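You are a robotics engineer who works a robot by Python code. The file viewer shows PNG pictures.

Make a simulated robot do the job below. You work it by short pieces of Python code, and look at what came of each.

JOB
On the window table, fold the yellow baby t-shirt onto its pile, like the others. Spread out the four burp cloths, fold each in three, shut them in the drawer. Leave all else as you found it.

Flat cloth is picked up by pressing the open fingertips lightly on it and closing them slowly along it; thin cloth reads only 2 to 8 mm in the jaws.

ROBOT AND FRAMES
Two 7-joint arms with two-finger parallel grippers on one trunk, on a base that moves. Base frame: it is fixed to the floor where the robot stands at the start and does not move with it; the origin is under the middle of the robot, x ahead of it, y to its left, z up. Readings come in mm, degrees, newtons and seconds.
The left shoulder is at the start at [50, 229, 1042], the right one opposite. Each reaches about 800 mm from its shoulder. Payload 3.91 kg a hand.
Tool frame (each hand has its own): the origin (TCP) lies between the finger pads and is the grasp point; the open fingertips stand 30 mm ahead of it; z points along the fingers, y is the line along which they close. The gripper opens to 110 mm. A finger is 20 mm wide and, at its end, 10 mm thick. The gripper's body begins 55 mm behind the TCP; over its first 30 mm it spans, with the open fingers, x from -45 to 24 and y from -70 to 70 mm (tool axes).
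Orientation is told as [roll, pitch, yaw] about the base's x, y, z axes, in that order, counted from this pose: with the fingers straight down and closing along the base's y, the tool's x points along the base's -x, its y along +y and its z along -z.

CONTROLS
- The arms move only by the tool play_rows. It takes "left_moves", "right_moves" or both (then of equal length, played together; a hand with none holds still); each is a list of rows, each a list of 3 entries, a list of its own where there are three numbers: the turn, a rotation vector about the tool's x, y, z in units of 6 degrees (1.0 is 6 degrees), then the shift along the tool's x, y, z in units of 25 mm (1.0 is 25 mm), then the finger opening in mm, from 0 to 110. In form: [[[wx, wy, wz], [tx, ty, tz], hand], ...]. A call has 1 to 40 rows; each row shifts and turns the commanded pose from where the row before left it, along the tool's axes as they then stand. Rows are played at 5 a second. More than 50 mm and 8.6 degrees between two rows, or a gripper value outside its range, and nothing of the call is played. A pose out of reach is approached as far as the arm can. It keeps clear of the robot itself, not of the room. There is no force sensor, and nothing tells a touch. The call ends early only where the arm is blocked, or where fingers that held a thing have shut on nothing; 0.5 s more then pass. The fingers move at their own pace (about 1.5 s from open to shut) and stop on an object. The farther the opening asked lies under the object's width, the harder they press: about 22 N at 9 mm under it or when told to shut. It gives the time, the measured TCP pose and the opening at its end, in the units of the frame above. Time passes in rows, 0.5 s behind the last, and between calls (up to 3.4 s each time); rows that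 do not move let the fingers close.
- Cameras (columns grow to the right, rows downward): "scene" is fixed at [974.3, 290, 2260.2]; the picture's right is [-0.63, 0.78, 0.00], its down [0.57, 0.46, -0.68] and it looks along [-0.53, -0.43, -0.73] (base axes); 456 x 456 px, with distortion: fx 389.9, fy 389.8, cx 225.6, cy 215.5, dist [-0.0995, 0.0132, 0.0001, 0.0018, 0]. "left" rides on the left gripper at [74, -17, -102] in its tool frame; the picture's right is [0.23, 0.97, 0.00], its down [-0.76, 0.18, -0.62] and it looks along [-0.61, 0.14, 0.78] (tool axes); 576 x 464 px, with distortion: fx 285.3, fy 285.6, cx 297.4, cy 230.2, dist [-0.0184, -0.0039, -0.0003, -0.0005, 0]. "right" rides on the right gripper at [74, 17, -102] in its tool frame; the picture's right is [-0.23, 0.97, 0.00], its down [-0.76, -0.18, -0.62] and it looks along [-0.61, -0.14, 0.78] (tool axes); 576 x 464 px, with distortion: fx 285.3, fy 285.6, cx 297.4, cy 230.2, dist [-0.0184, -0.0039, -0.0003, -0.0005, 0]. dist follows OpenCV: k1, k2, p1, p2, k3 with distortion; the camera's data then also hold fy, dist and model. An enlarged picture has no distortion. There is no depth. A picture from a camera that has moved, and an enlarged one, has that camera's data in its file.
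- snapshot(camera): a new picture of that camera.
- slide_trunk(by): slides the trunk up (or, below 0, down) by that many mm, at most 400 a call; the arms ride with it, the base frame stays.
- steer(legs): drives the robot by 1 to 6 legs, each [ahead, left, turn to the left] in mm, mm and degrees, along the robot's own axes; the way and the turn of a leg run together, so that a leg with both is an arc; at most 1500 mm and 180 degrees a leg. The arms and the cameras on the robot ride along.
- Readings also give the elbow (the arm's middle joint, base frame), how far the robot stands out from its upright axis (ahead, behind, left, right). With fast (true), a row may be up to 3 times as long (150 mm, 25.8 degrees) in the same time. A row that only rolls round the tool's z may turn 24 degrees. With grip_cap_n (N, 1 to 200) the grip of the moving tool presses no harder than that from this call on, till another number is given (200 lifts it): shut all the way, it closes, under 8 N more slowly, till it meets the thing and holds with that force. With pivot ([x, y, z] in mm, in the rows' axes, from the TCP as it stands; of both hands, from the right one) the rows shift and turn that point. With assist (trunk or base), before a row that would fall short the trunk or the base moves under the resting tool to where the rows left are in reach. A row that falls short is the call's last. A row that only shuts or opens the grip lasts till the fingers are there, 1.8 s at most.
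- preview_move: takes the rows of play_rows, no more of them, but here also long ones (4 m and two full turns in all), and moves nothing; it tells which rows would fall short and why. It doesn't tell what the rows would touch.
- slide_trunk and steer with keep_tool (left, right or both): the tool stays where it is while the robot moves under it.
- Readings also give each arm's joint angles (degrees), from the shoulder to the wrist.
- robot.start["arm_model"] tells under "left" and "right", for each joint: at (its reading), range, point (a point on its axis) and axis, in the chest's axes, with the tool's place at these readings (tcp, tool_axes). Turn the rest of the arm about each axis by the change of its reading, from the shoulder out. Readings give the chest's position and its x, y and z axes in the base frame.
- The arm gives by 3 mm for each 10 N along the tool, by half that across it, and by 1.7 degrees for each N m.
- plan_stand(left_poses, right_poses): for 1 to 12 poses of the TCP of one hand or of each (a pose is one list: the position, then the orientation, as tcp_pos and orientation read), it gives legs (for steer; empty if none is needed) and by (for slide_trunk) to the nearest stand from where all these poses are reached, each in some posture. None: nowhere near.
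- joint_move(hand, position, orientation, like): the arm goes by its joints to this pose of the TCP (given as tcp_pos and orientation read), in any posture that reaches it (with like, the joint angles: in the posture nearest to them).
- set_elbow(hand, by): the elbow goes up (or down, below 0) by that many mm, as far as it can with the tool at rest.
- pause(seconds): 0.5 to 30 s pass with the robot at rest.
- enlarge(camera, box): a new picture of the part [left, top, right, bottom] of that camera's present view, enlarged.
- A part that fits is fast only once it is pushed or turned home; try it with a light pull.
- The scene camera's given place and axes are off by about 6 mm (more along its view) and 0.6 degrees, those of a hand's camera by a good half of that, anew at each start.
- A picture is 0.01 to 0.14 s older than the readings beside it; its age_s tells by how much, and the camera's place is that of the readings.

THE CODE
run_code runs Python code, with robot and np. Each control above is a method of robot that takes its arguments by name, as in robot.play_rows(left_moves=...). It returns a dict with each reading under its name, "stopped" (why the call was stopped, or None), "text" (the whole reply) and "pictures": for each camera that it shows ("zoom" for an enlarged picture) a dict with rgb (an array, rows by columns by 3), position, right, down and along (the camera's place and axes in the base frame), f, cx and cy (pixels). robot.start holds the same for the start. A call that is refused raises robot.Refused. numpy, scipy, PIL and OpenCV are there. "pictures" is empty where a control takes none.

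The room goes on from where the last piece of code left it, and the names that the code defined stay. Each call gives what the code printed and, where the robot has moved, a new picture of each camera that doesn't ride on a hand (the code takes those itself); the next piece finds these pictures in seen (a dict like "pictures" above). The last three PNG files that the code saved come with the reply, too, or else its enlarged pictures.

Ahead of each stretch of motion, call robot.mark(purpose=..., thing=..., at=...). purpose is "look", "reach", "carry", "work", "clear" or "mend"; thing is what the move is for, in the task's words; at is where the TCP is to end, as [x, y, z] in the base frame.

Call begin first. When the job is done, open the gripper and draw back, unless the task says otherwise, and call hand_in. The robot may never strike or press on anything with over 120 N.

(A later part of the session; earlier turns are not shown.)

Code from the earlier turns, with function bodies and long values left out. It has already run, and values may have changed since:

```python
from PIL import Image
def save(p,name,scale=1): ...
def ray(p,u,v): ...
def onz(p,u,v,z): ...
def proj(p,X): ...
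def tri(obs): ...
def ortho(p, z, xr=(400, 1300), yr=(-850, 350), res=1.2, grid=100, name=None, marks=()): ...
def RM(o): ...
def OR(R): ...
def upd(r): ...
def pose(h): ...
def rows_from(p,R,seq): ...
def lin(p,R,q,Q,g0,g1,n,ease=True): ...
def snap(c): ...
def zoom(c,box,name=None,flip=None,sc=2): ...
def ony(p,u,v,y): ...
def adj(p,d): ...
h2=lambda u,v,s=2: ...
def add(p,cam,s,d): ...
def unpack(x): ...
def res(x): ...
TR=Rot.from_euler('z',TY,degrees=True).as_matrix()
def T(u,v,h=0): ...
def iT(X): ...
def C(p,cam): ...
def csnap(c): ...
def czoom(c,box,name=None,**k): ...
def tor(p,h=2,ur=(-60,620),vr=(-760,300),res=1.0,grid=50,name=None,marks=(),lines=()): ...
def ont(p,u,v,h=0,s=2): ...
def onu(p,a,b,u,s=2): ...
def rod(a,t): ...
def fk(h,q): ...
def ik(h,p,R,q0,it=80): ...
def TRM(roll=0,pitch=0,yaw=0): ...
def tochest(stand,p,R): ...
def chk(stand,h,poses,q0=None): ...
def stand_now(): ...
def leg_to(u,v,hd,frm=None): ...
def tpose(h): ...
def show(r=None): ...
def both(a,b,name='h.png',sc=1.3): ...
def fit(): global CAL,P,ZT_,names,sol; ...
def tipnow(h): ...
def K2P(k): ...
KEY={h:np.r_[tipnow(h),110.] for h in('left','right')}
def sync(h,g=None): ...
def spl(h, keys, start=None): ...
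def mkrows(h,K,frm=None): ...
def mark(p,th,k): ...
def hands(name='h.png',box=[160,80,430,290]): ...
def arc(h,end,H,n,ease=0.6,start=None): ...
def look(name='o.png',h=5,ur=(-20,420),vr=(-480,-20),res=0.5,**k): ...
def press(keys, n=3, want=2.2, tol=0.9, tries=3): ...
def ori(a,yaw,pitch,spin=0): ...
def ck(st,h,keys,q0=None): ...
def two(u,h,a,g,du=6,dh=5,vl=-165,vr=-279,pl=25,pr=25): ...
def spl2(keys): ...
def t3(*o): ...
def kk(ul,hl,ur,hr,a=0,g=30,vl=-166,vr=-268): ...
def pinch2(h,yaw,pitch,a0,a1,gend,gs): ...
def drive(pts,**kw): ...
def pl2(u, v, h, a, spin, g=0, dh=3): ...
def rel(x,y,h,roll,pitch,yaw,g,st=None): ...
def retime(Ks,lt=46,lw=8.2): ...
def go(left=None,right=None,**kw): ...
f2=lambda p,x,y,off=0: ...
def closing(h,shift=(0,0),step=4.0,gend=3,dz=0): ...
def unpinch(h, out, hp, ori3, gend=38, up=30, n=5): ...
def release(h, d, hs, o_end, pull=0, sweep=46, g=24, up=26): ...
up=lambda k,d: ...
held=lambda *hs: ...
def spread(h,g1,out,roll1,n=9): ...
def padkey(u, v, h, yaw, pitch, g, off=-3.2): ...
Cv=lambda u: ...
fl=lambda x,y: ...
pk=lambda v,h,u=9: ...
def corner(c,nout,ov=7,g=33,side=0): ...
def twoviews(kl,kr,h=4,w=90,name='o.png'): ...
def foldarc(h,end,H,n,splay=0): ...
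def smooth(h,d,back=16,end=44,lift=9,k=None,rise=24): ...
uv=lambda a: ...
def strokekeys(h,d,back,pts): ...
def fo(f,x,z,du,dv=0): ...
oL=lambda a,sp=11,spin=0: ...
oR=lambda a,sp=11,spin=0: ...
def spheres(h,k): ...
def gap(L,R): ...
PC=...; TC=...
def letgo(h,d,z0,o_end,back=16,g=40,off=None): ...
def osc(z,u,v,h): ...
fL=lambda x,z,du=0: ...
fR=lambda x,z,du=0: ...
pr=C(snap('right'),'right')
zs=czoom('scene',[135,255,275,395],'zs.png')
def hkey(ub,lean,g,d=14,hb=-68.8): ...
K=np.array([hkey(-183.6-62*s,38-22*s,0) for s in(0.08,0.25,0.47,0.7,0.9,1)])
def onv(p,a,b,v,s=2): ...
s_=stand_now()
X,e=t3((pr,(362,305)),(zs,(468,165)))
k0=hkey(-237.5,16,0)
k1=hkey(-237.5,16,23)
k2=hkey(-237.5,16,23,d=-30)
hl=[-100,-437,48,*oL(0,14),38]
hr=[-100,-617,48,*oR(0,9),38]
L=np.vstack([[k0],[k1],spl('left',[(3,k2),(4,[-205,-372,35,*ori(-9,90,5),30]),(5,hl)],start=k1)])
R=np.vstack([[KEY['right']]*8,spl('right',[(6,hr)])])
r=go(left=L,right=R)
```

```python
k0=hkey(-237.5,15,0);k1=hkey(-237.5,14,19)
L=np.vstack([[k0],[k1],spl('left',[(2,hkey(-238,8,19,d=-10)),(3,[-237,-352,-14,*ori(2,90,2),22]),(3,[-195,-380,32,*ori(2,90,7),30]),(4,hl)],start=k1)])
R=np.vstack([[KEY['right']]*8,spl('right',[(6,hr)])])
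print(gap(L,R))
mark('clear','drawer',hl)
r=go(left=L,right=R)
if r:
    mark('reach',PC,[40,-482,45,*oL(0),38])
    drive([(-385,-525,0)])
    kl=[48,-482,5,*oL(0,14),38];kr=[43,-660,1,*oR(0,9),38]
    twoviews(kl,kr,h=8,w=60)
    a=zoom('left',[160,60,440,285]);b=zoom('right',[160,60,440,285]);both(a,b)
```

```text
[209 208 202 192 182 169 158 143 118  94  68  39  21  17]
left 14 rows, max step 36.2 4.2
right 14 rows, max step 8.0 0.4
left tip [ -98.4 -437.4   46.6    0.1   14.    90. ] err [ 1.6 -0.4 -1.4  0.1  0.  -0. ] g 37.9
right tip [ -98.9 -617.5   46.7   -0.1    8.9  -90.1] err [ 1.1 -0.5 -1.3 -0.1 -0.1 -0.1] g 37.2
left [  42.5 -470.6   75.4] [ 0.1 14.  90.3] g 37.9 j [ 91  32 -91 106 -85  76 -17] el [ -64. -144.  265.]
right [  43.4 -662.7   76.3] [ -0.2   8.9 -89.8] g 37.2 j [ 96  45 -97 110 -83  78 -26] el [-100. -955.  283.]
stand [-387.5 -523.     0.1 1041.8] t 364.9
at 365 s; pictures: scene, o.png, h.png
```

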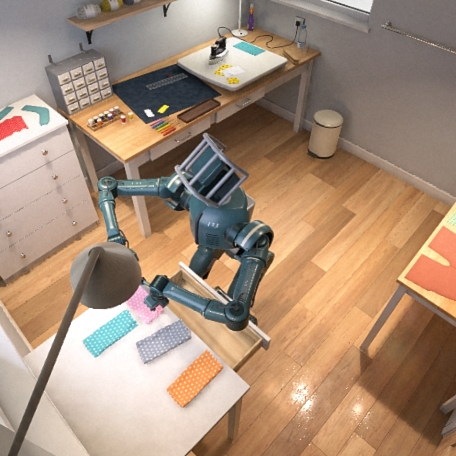

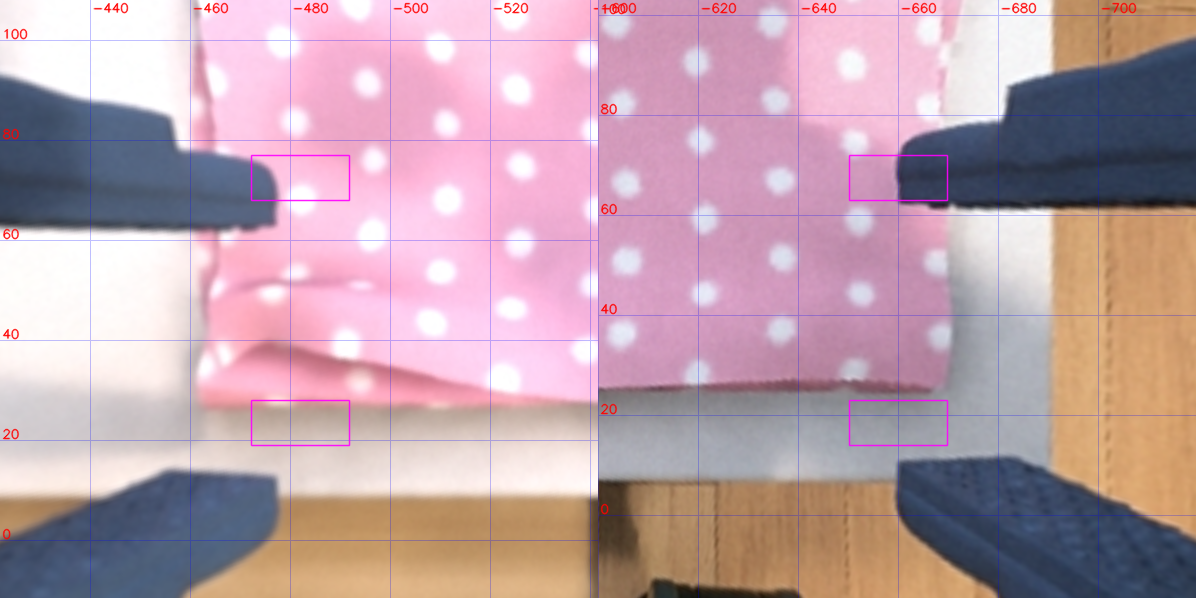

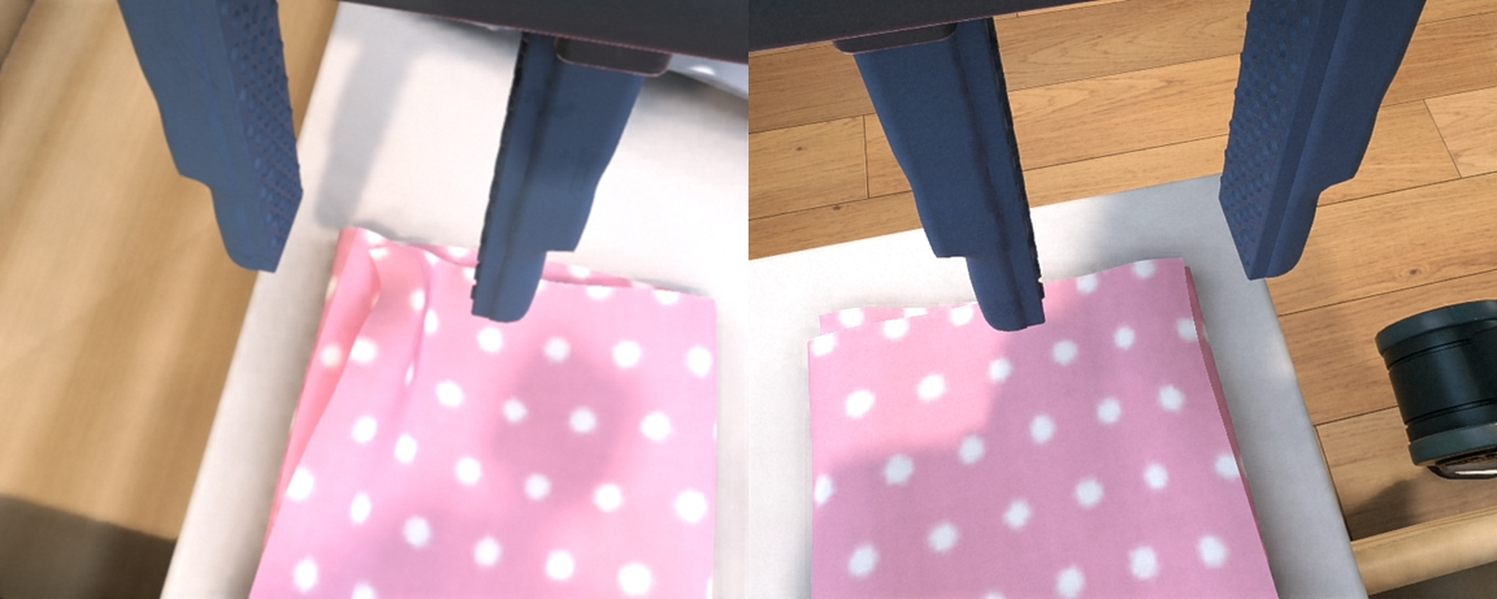

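```python
kl=[52,-480,5.2,*oL(-1.5,14),38];kr=[50.5,-657,0.2,*oR(-0.7,9),38]
print(gap([kl],[kr]))
mark('reach',PC,kl)
r=go(left=spl('left',[(4,up(kl,17))]),right=spl('right',[(4,up(kr,17))]),quiet=True)
r=press(dict(left=kl,right=kr),n=3,want=2.4)
r=go(left=closing('left',shift=(15,0),gend=7),right=closing('right',shift=(15,0),gend=7),quiet=True)
a=zoom('left',[160,60,440,285]);b=zoom('right',[160,60,440,285]);both(a,b)
zs=czoom('scene',[125,285,185,345],'zs.png')
```

```text
[15]
left tip [  51.6 -479.6   23.4   -1.4   14.    90. ] err [-0.4  0.4  1.2  0.1  0.   0.3] g 37.9
right tip [  50.3 -657.2   17.6    0.5    8.9  -89.7] err [-0.2 -0.2  0.4 -0.2 -0.1  0.1] g 37.2
left tip [  52.  -479.7    7.6   -1.5   14.    90. ] err [-0.   0.3  2.4  0.   0.   0.3] g 37.7
right tip [  50.  -656.9    1.6    0.7    8.9  -89.7] err [-0.5  0.1  1.4 -0.  -0.1  0.1] g 37.2
right tip [  50.  -656.8    1.6    0.6    8.9  -89.7] err [-0.5  0.2  2.4 -0.1 -0.1  0.1] g 37.2
left tip [  67.1 -479.7    7.6   -1.4   14.    89.8] err [0.1 0.3 2.4 0.1 0.  0.1] g 5.0
right tip [  65.3 -656.     2.     0.9    8.9  -89.7] err [-0.2  1.   2.8  0.2 -0.1  0.1] g 7.2
at 376 s; pictures: scene, h.png, zs.png
```

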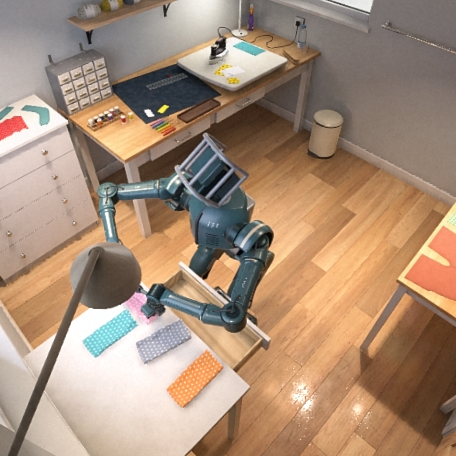

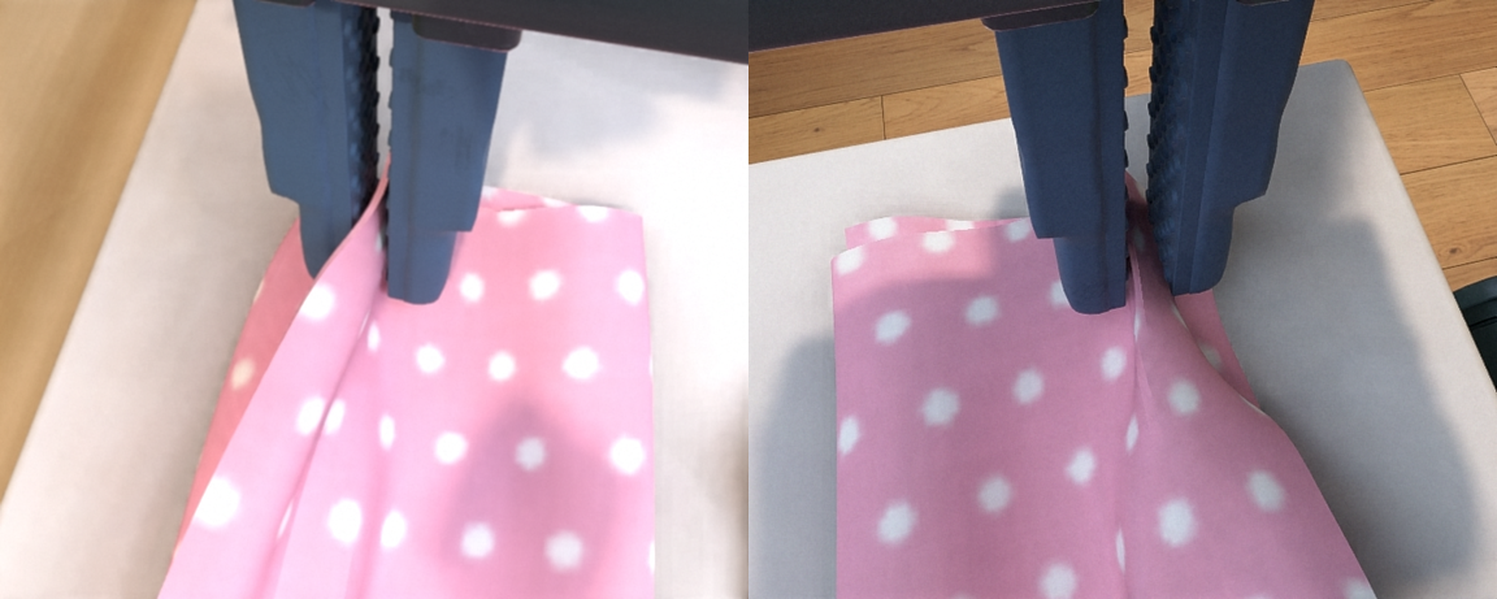

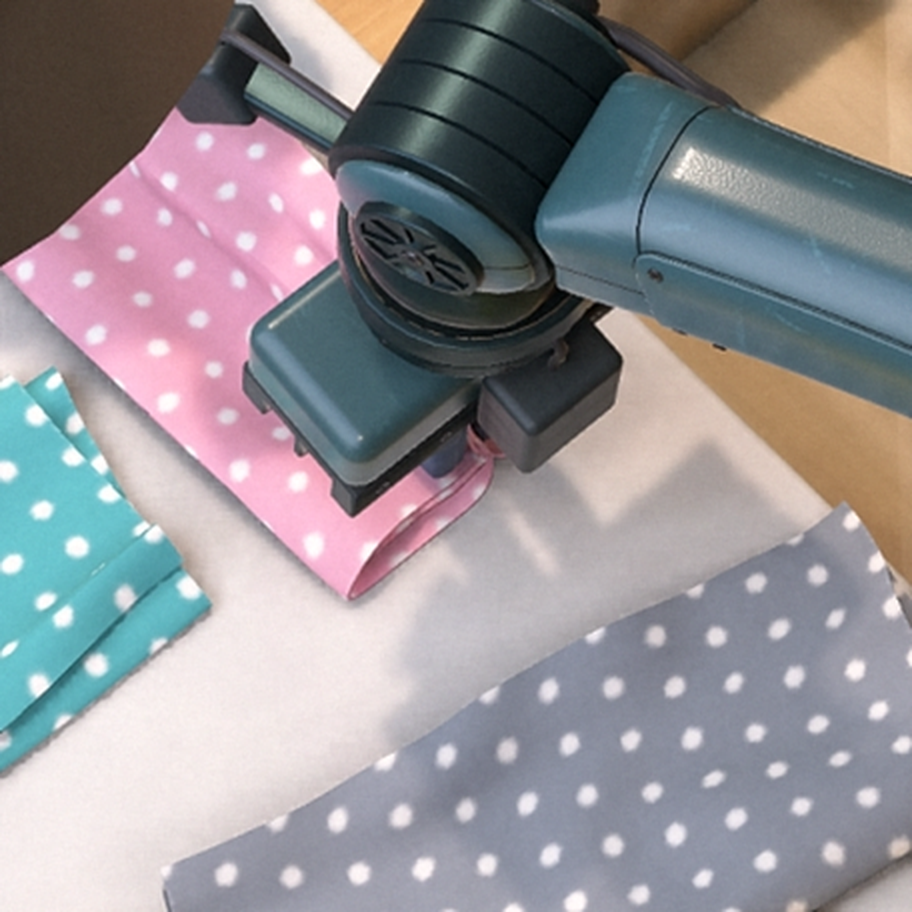

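```python
kL=lambda u,dv,h,a=0:[u+5,-480+dv,h+2.2,*oL(a,14),0]
kR=lambda u,dv,h,a=0:[u+1,-657+dv,h-3.4,*oR(a,9),0]
path=[(3,50,0,42,0),(3,0,14,64,0),(3,-34,72,54,-3),(3,-38,102,12,-6),(4,-39,104,-42,-8),(3,-69,104,-51,-7),(2,-90,104,-70,-3),(3,-99,104,-91,0)]
Ks=spl2([(n,(kL(*p),kR(*p))) for n,*p in path])
print(gap(Ks['left'],Ks['right']))
mark('carry',PC,Ks['left'][-1])
r=go(**Ks)
a=zoom('left',[60,0,516,364]);b=zoom('right',[60,0,516,364]);both(a,b)
z2=look('o1.png',h=-98,ur=(-240,60),vr=(-660,-280),res=0.5)
```

```text
[15 15 15 15 15 15 15 15 15 15 15 15 15 15 15 15 15 15 15 15 15 15 15 15]
left 24 rows, max step 27.2 2.2
right 24 rows, max step 27.2 2.2
left tip [ -93.9 -375.3  -88.     0.2   14.    90.2] err [0.1 0.7 0.8 0.2 0.  0.2] g 3.1
right tip [ -98.  -552.6  -93.9    0.     9.1  -89.9] err [0.  0.4 0.5 0.  0.1 0.1] g 7.0
at 381 s; pictures: scene, h.png, o1.png
```

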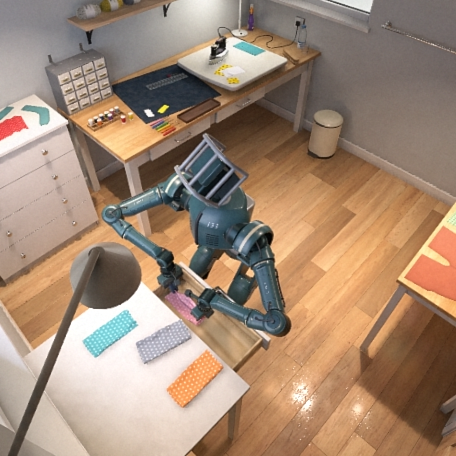

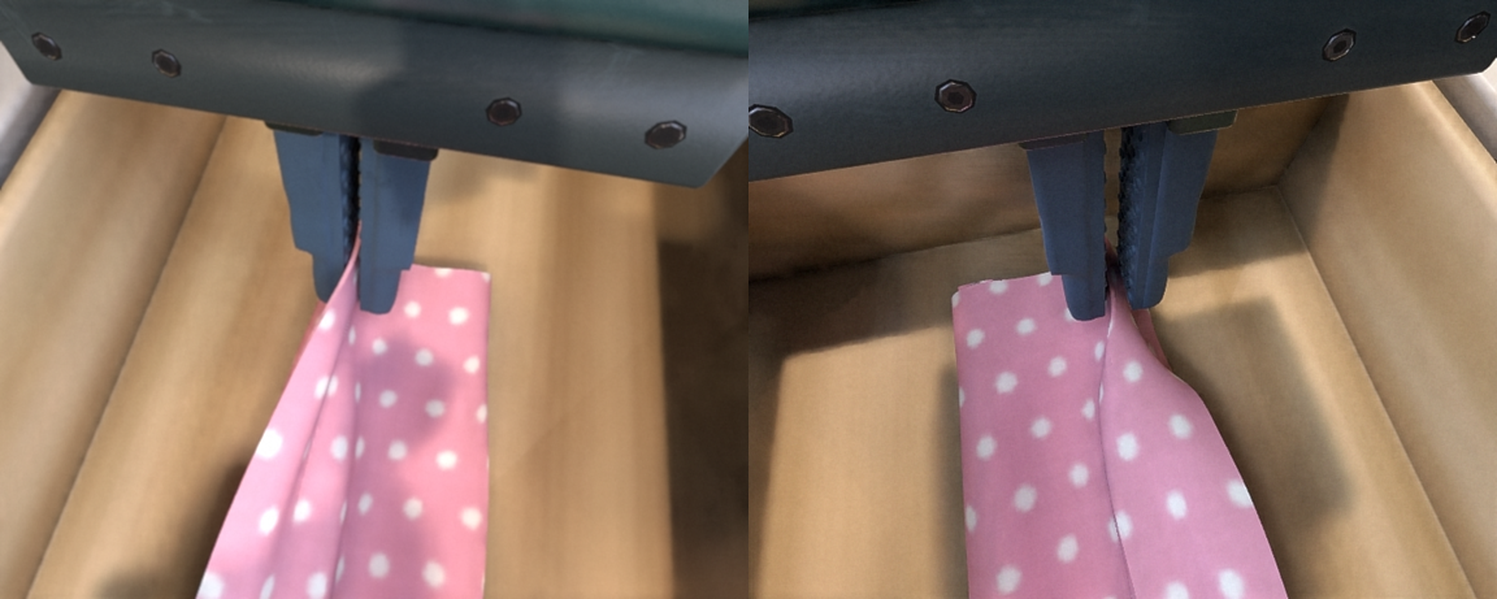

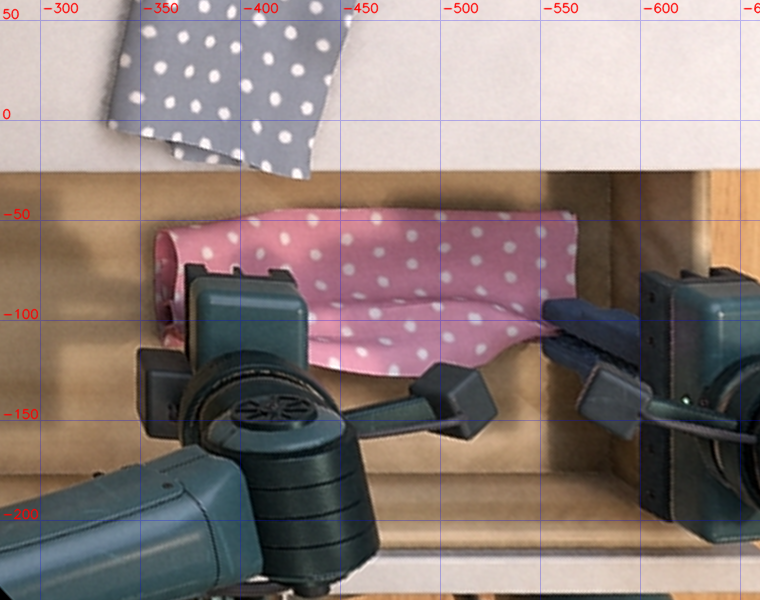

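```python
zr2=czoom('right',[60,150,300,342],'zr.png',flip=False)
zs2=czoom('scene',[140,260,220,340],'zs.png')
```

```text
at 381 s; pictures: zr.png, zs.png
```

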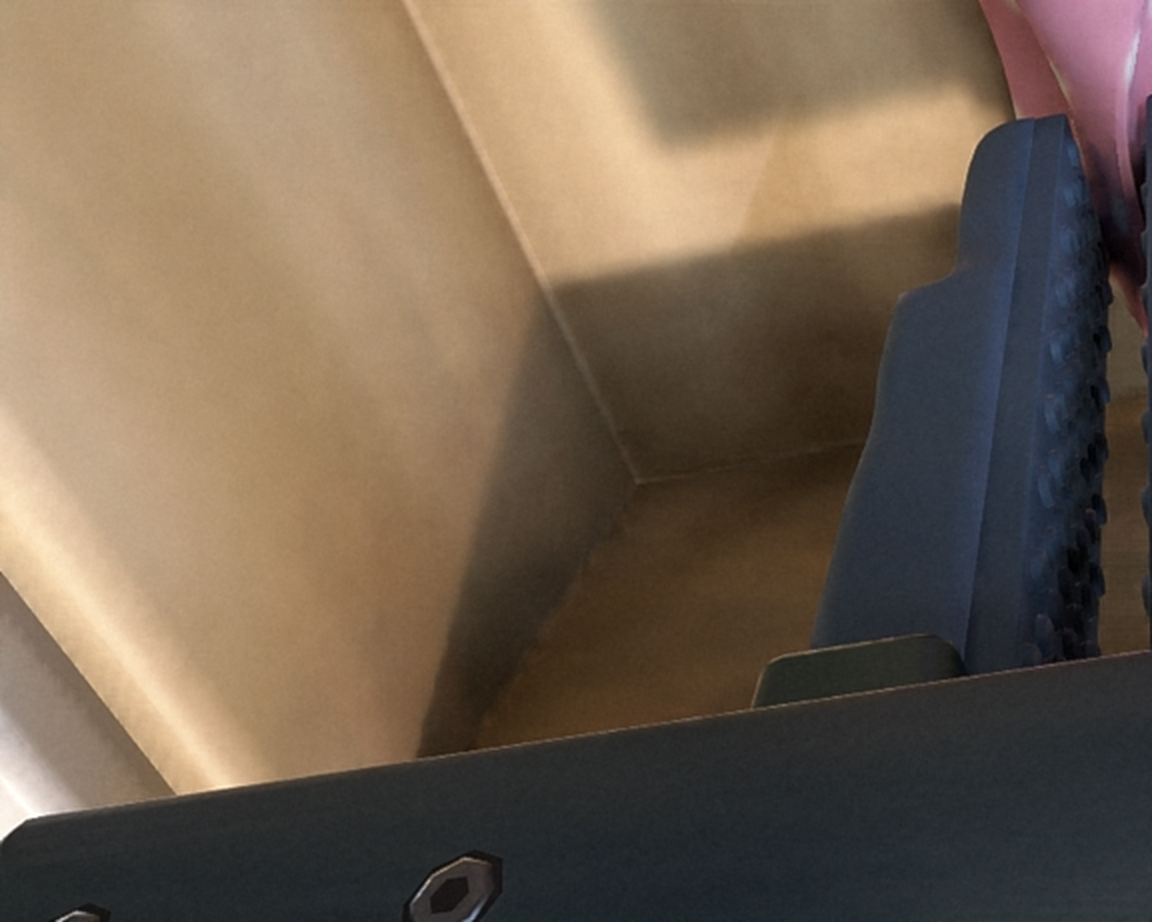

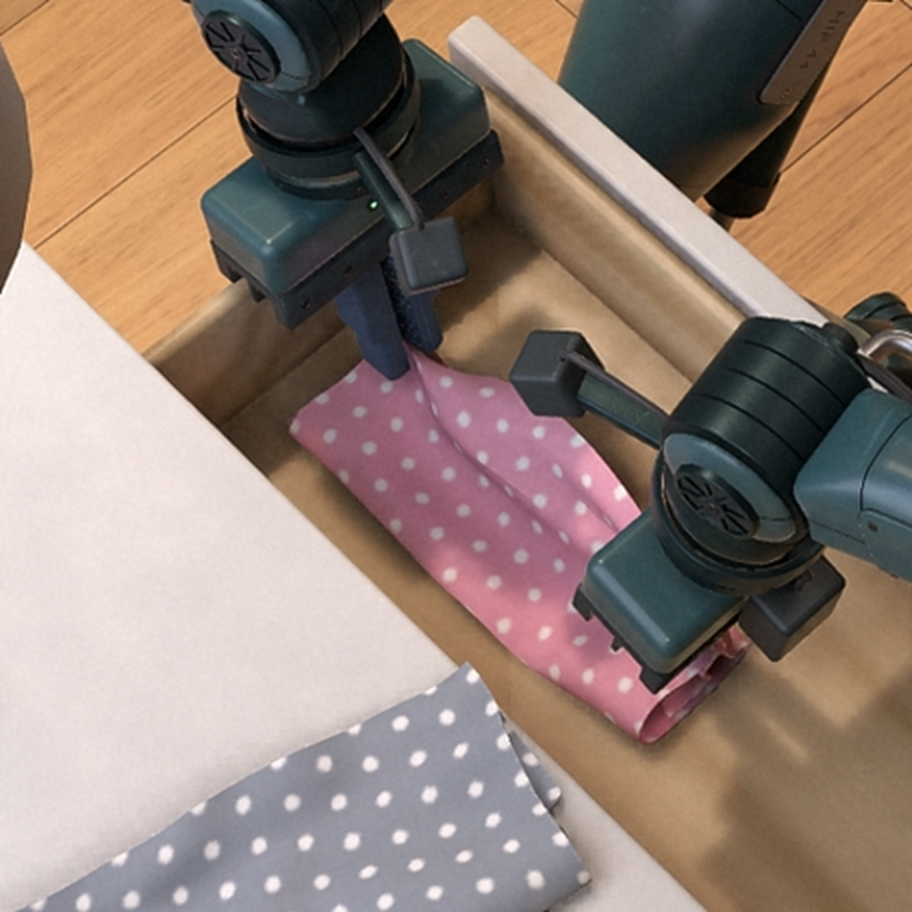

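```python
print(t3((zr2,(637,483)),(zs2,(494,212))))
for h in(-96,-100,-104,-108): print(h,ont(zr2,637,483,h=h).round(1),ont(pr,537,252,h=h).round(1),ont(zs2,494,212,h=h).round(1))
print('table edge',ont(zs2,300,505,h=0).round(1))
```

```text
(array([-173.3, -582.5,  -96.8]), [0.2, 0.2])
-96 [-172.8 -581.7  -96. ] [-115.7 -586.7  -96. ] [-173.  -582.3  -96. ]
-100 [-175.3 -584.  -100. ] [-116.4 -587.1 -100. ] [-174.5 -584.5 -100. ]
-104 [-177.8 -586.3 -104. ] [-117.  -587.5 -104. ] [-176.  -586.6 -104. ]
-108 [-180.4 -588.5 -108. ] [-117.7 -587.9 -108. ] [-177.5 -588.8 -108. ]
table edge [   0.4 -484.     0. ]
at 381 s; pictures: none, as the robot has not moved
```

```python
kl=[-93,-376,-97.5,*oL(0,9),0];kr=[-97,-553,-103,*oR(0,8),0]
r=press(dict(left=kl,right=kr),n=2,want=2.0,tries=4)
def unp(h,out,g0,gend=38,n=5,rise=26):
    k=KEY[h].copy();out=np.array(out,float);gs=[0]+list(np.linspace(13,gend,n))+[gend];K=[]
    for i,g in enumerate(gs):
        gn=max(g0,gs[min(i+1,len(gs)-1)]);q=k.copy();q[:2]+=out*(gn-g0)/2;q[6]=g;K.append(q)
    for s in(0.3,1): q=K[len(gs)-1].copy();q[2]+=rise*s;K.append(q)
    return np.array(K)
L=unp('left',(-1,0),4);R=unp('right',(-1,0),7)
mark('clear',PC,L[-1])
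r=go(left=L,right=R,quiet=True)
a=zoom('left',[110,30,470,320]);b=zoom('right',[110,30,470,320]);both(a,b)
z2=look('o1.png',h=-97,ur=(-240,60),vr=(-660,-280),res=0.5)
```

```text
left tip [ -92.8 -375.8  -97.1   -0.2    9.    90.1] err [ 0.2  0.2  0.4 -0.2  0.   0.1] g 3.1
right tip [ -97.  -552.5 -102.5    0.     7.9  -89.9] err [-0.   0.5  0.5  0.  -0.1  0.1] g 7.0
left tip [ -92.4 -375.6  -99.3   -0.2    9.    90.1] err [ 0.6  0.4  0.4 -0.2  0.   0.1] g 3.1
right tip [ -96.7 -552.5 -104.5    0.     8.   -89.9] err [0.3 0.5 0.6 0.  0.  0.1] g 7.0
left tip [ -92.4 -376.1 -101.6   -0.2    9.1   90.1] err [ 0.6 -0.1  0.3 -0.2  0.1  0.1] g 3.1
right tip [ -97.  -552.4 -106.2    0.     8.   -89.9] err [-0.   0.6  0.9  0.   0.   0.1] g 7.0
left tip [ -92.3 -376.  -103.    -0.3    9.1   90.1] err [ 0.7  0.   1.2 -0.3  0.1  0.1] g 3.1
right tip [ -97.1 -552.2 -106.6    0.     8.   -89.9] err [-0.1  0.8  1.6  0.   0.   0.1] g 7.0
left tip [-109.9 -375.8  -78.4    0.     9.    90.2] err [ 0.1  0.2 -0.2  0.   0.   0.2] g 37.9
right tip [-112.4 -552.4  -81.7    0.2    8.   -89.9] err [0.1 0.6 0.5 0.2 0.  0.1] g 37.7
at 387 s; pictures: scene, h.png, o1.png
```

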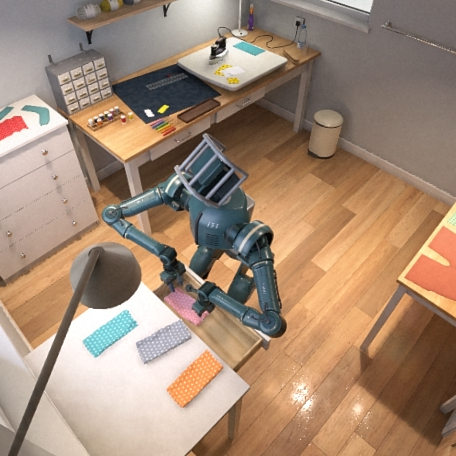

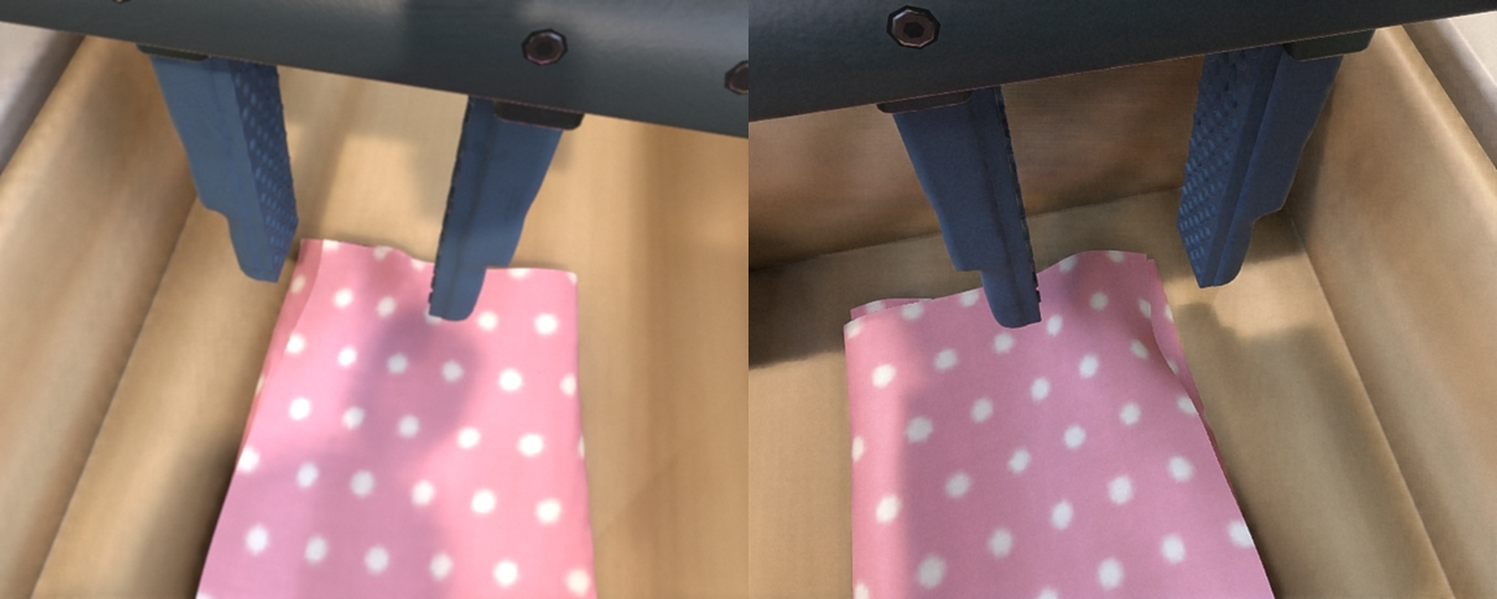

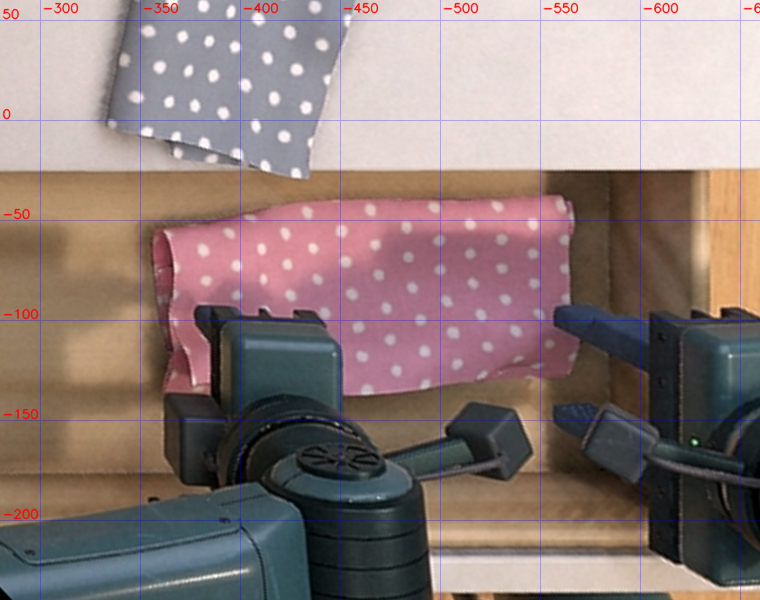

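```python
kr=[162,-511,3,0,19,-182,38]
hl=[190,-350,60,0,-2,10,38]
L=spl('left',[(4,[-95,-372,25,0,9,88,38]),(4,[20,-335,62,0,5,58,38]),(6,hl)])
R=spl('right',[(4,[-100,-556,22,0,9,-94,38]),(4,[15,-560,56,0,12,-132,38]),(6,up(kr,30))])
print(gap(L,R))
ck(stand_now(),'right',[up(kr,30),[32,-511,3,0,19,-182,38],[-10,-540,70,0,14,-135,0],[-38,-553,-40,0,8,-90,0]])
ck(stand_now(),'left',[hl,[208,-516,5,0,-2,-2,38],[100,-430,70,0,4,45,0],[-38,-376,-40,0,9,90,0]])
if gap(L,R).min()>10:
    mark('reach',TC,kr)
    r=go(left=L,right=R)
    twoviews(None,kr,h=6,w=60)
    z2=look('o1.png',h=-101,ur=(-200,0),vr=(-620,-320),res=0.35)
    Image.fromarray(z2['rgb']).resize((912,912),Image.LANCZOS).save('zs.png')
```

```text
[-1  1  5  9 19 39 65 85 85 68 53 42 35 33]
   right [ 162. -511.   33.    0.   19. -182.] err 0 [  89   10  -92   82 -109   83   75] wrist [473.  14. -19.] elb [ 359. -264.   -7.]
   right [  32. -511.    3.    0.   19. -182.] err 0 [  86   14  -95  110 -114   88  100] wrist [343.  15. -49.] elb [ 355. -284.  -22.]
   right [ -10. -540.   70.    0.   14. -135.] err 0 [ 93  28 -88 121 -97  82  50] wrist [334. -54.  24.] elb [ 334. -355.   17.]
   right [ -38. -553.  -40.    0.    8.  -90.] err 0 [  83   28  -99  118 -101   74    2] wrist [344. -60. -82.] elb [ 331. -357.  -36.]
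   left [ 190. -350.   60.    0.   -2.   10.] err 0 [  95   28  -95   71  -87   88 -128] wrist [565. 171.  20.] elb [331. 359.  23.]
   left [ 208. -516.    5.    0.   -2.   -2.] err 0 [  89    0  -96   46  -88   83 -136] wrist [582.   6. -35.] elb [360. 207.  -9.]
   left [ 100. -430.   70.    0.    4.   45.] err 0 [ 96  28 -93  89 -81  89 -74] wrist [494. 103.  30.] elb [332. 357.  28.]
   left [ -38. -376.  -40.    0.    9.   90.] err 0 [  85   52 -102  127 -100   71  -15] wrist [345. 182. -82.] elb [254. 462. -22.]
at 387 s; pictures: none, as the robot has not moved
```

```python
mark('reach',TC,kr)
r=go(left=L,right=R)
twoviews(None,kr,h=6,w=60)
z2=look('o1.png',h=-101,ur=(-200,0),vr=(-620,-320),res=0.35)
Image.fromarray(z2['rgb']).resize((912,912),Image.LANCZOS).save('zs.png')
```

```text
left 17 rows, max step 32.6 7.6
right 17 rows, max step 32.9 7.7
left tip [ 189.9 -349.7   59.6   -0.1   -1.8   10.1] err [-0.1  0.3 -0.4 -0.1  0.2  0.1] g 37.9
right tip [ 161.5 -510.5   33.7    0.1   19.2  177.9] err [-0.5  0.5  0.7  0.1  0.2 -0.1] g 37.7
at 391 s; pictures: scene, o.png, o1.png, zs.png
```

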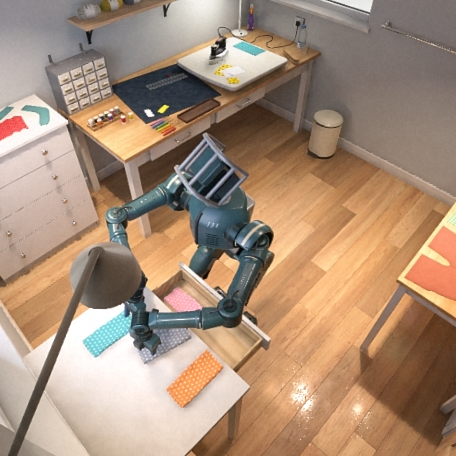

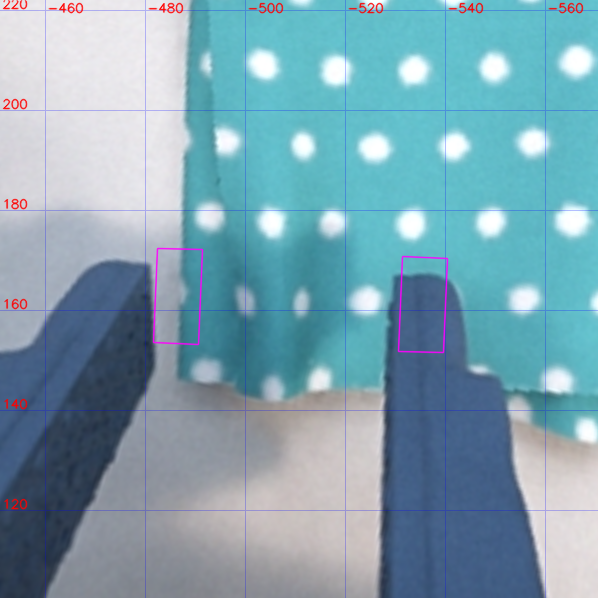

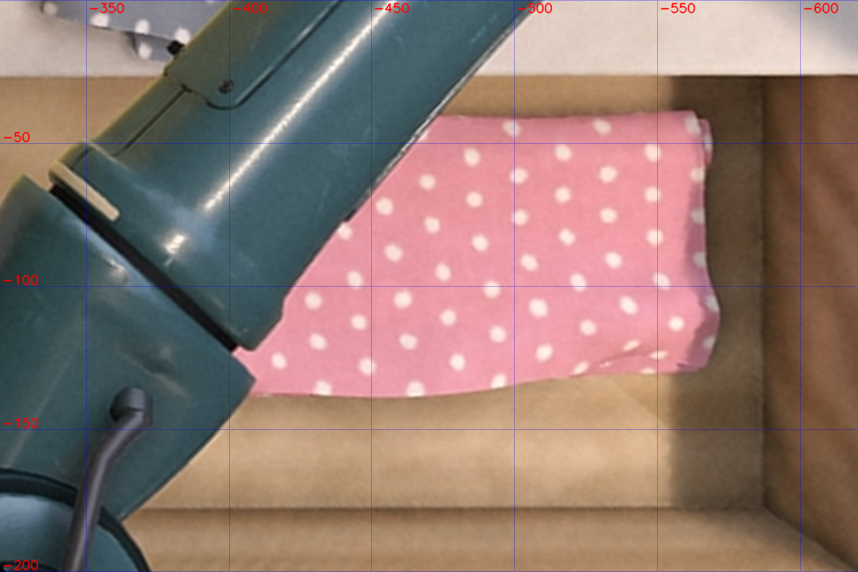

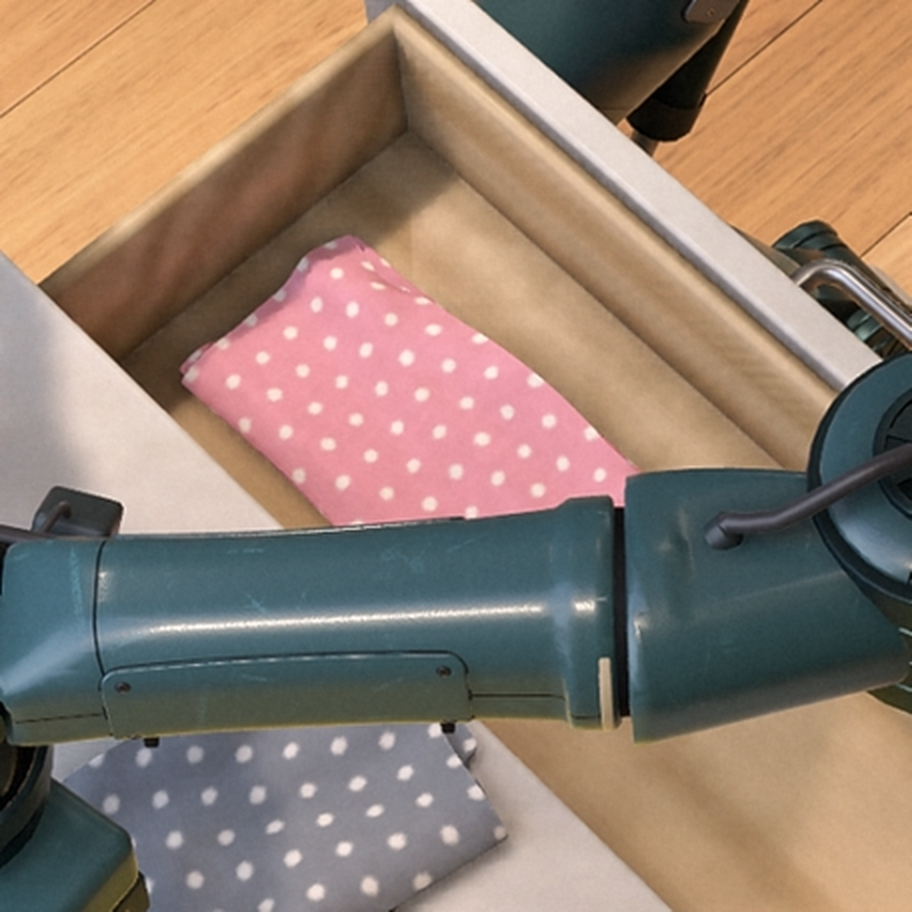

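```python
kr=[161,-514.5,0.5,1.5,19,-182,38]
r=press(dict(right=kr),n=4,want=2.2)
ke=KEY['right'].copy();ke[0]-=127
kl=[210,-517,4.5,-1.5,-1,-2,38]
L=spl('left',[(4,[215,-400,52,0,-2,5,38]),(6,up(kl,24))]);R=spl('right',[(9,ke)])
print(gap(L,R))
mark('carry',TC,ke)
if gap(L,R).min()>0:
    r=go(left=L,right=R,quiet=True)
    twoviews(kl,KEY['right'],h=6,w=60)
    z2=look('o1.png',h=5,ur=(-60,300),vr=(-660,-320),res=0.5)
```

```text
right tip [ 160.9 -514.2    2.7    1.6   19.3  177.9] err [-0.1  0.3  2.2  0.1  0.3 -0.1] g 37.4
[39 37 38 42 31 13  2 -1  3  2]
at 392 s; pictures: scene
```

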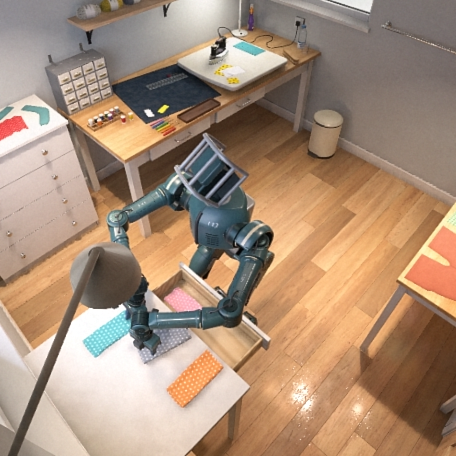

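```python
mark('carry',TC,ke)
r=go(left=L,right=R,quiet=True)
twoviews(kl,KEY['right'],h=6,w=60)
z2=look('o1.png',h=5,ur=(-60,300),vr=(-660,-320),res=0.5)
```

```text
left tip [ 209.8 -517.1   28.3   -1.6   -1.    -2. ] err [-0.2 -0.1 -0.2 -0.1  0.  -0. ] g 37.9
right tip [  35.  -514.3    2.9    1.6   19.5  177.9] err [ 1.   0.2  2.4  0.1  0.5 -0.1] g 37.4
at 395 s; pictures: scene, o.png, o1.png
```

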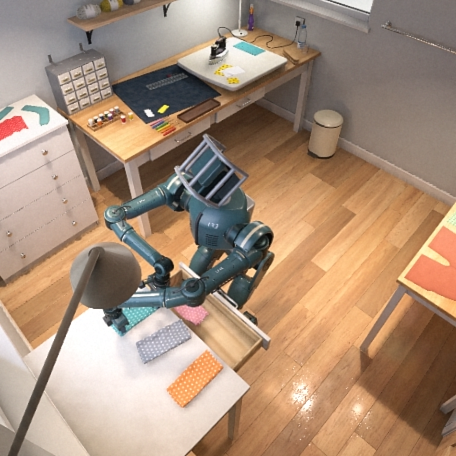

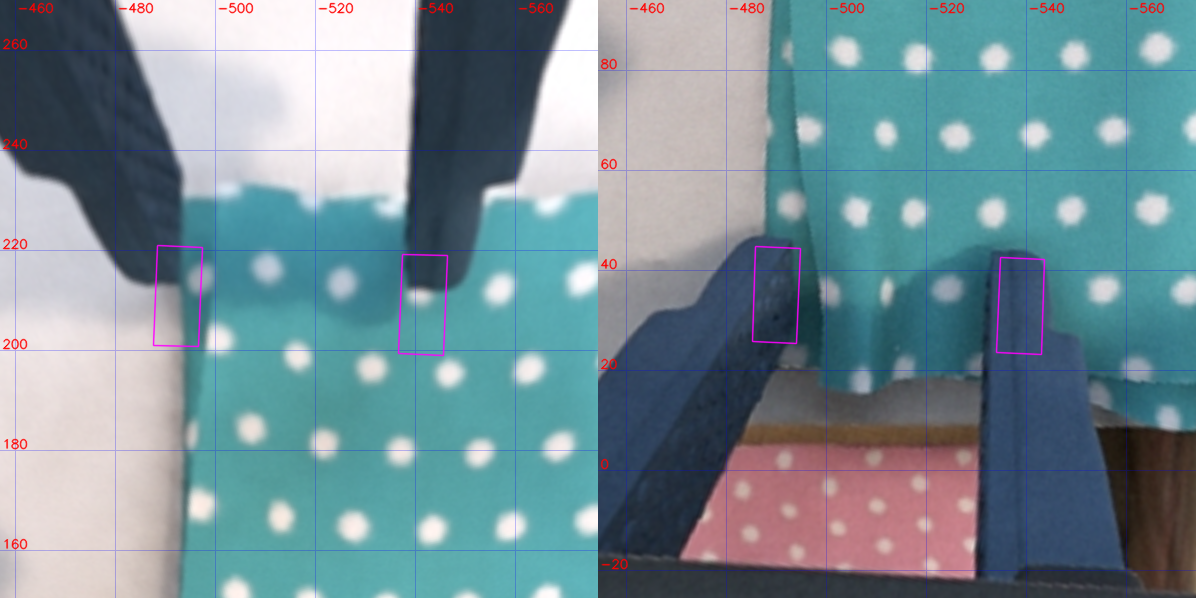

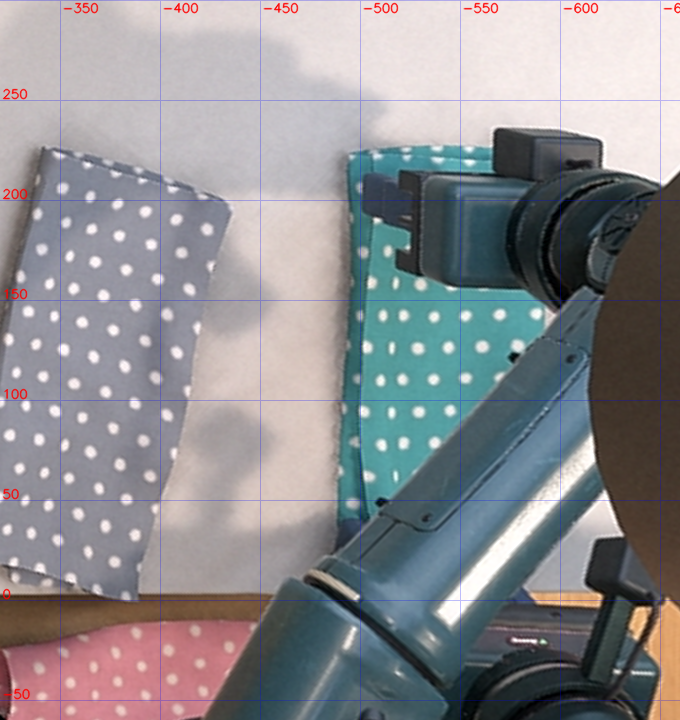

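```python
kl=[212,-518.5,3.8,-1.2,-1,-2,38]
mark('reach',TC,kl)
r=press(dict(left=kl),n=4,want=2.4)
r=go(left=closing('left',shift=(-0.5,-15),gend=7),right=closing('right',shift=(-0.5,-15),gend=7),quiet=True)
a=zoom('left',[160,60,440,285]);b=zoom('right',[160,60,440,285]);both(a,b)
```

```text
left tip [ 212.  -518.6    7.    -1.4   -1.2   -1.9] err [-0.  -0.1  3.2 -0.2 -0.2  0.1] g 37.9
left tip [ 211.7 -533.9    9.1   -1.2   -1.1   -2.1] err [ 0.2 -0.4  5.3  0.  -0.1 -0.1] g 7.2
right tip [  33.8 -529.3    3.5    1.5   19.6  177.8] err [ 0.3  0.2  3.   0.   0.6 -0.2] g 7.0
at 404 s; pictures: scene, h.png
```

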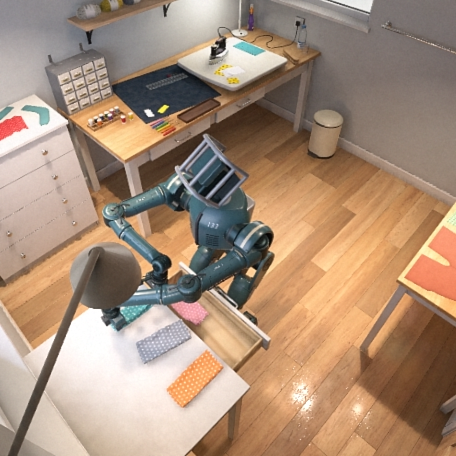

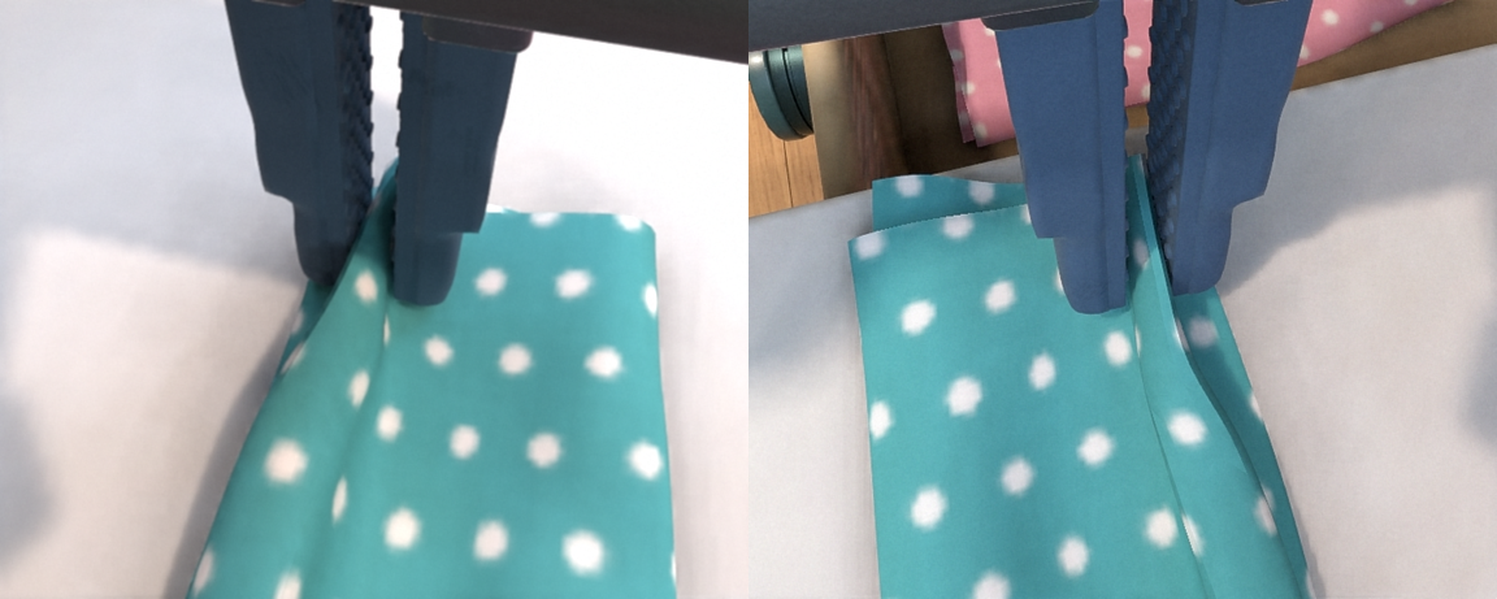

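```python
zs=czoom('scene',[172,292,218,338],'zs.png')
im=tor(zs,-102,ur=(-170,-20),vr=(-500,-330),res=0.25,grid=20,name='o1.png')
zr=czoom('right',[0,200,230,400],'zr.png',flip=False)
```

```text
at 404 s; pictures: zs.png, o1.png, zr.png
```

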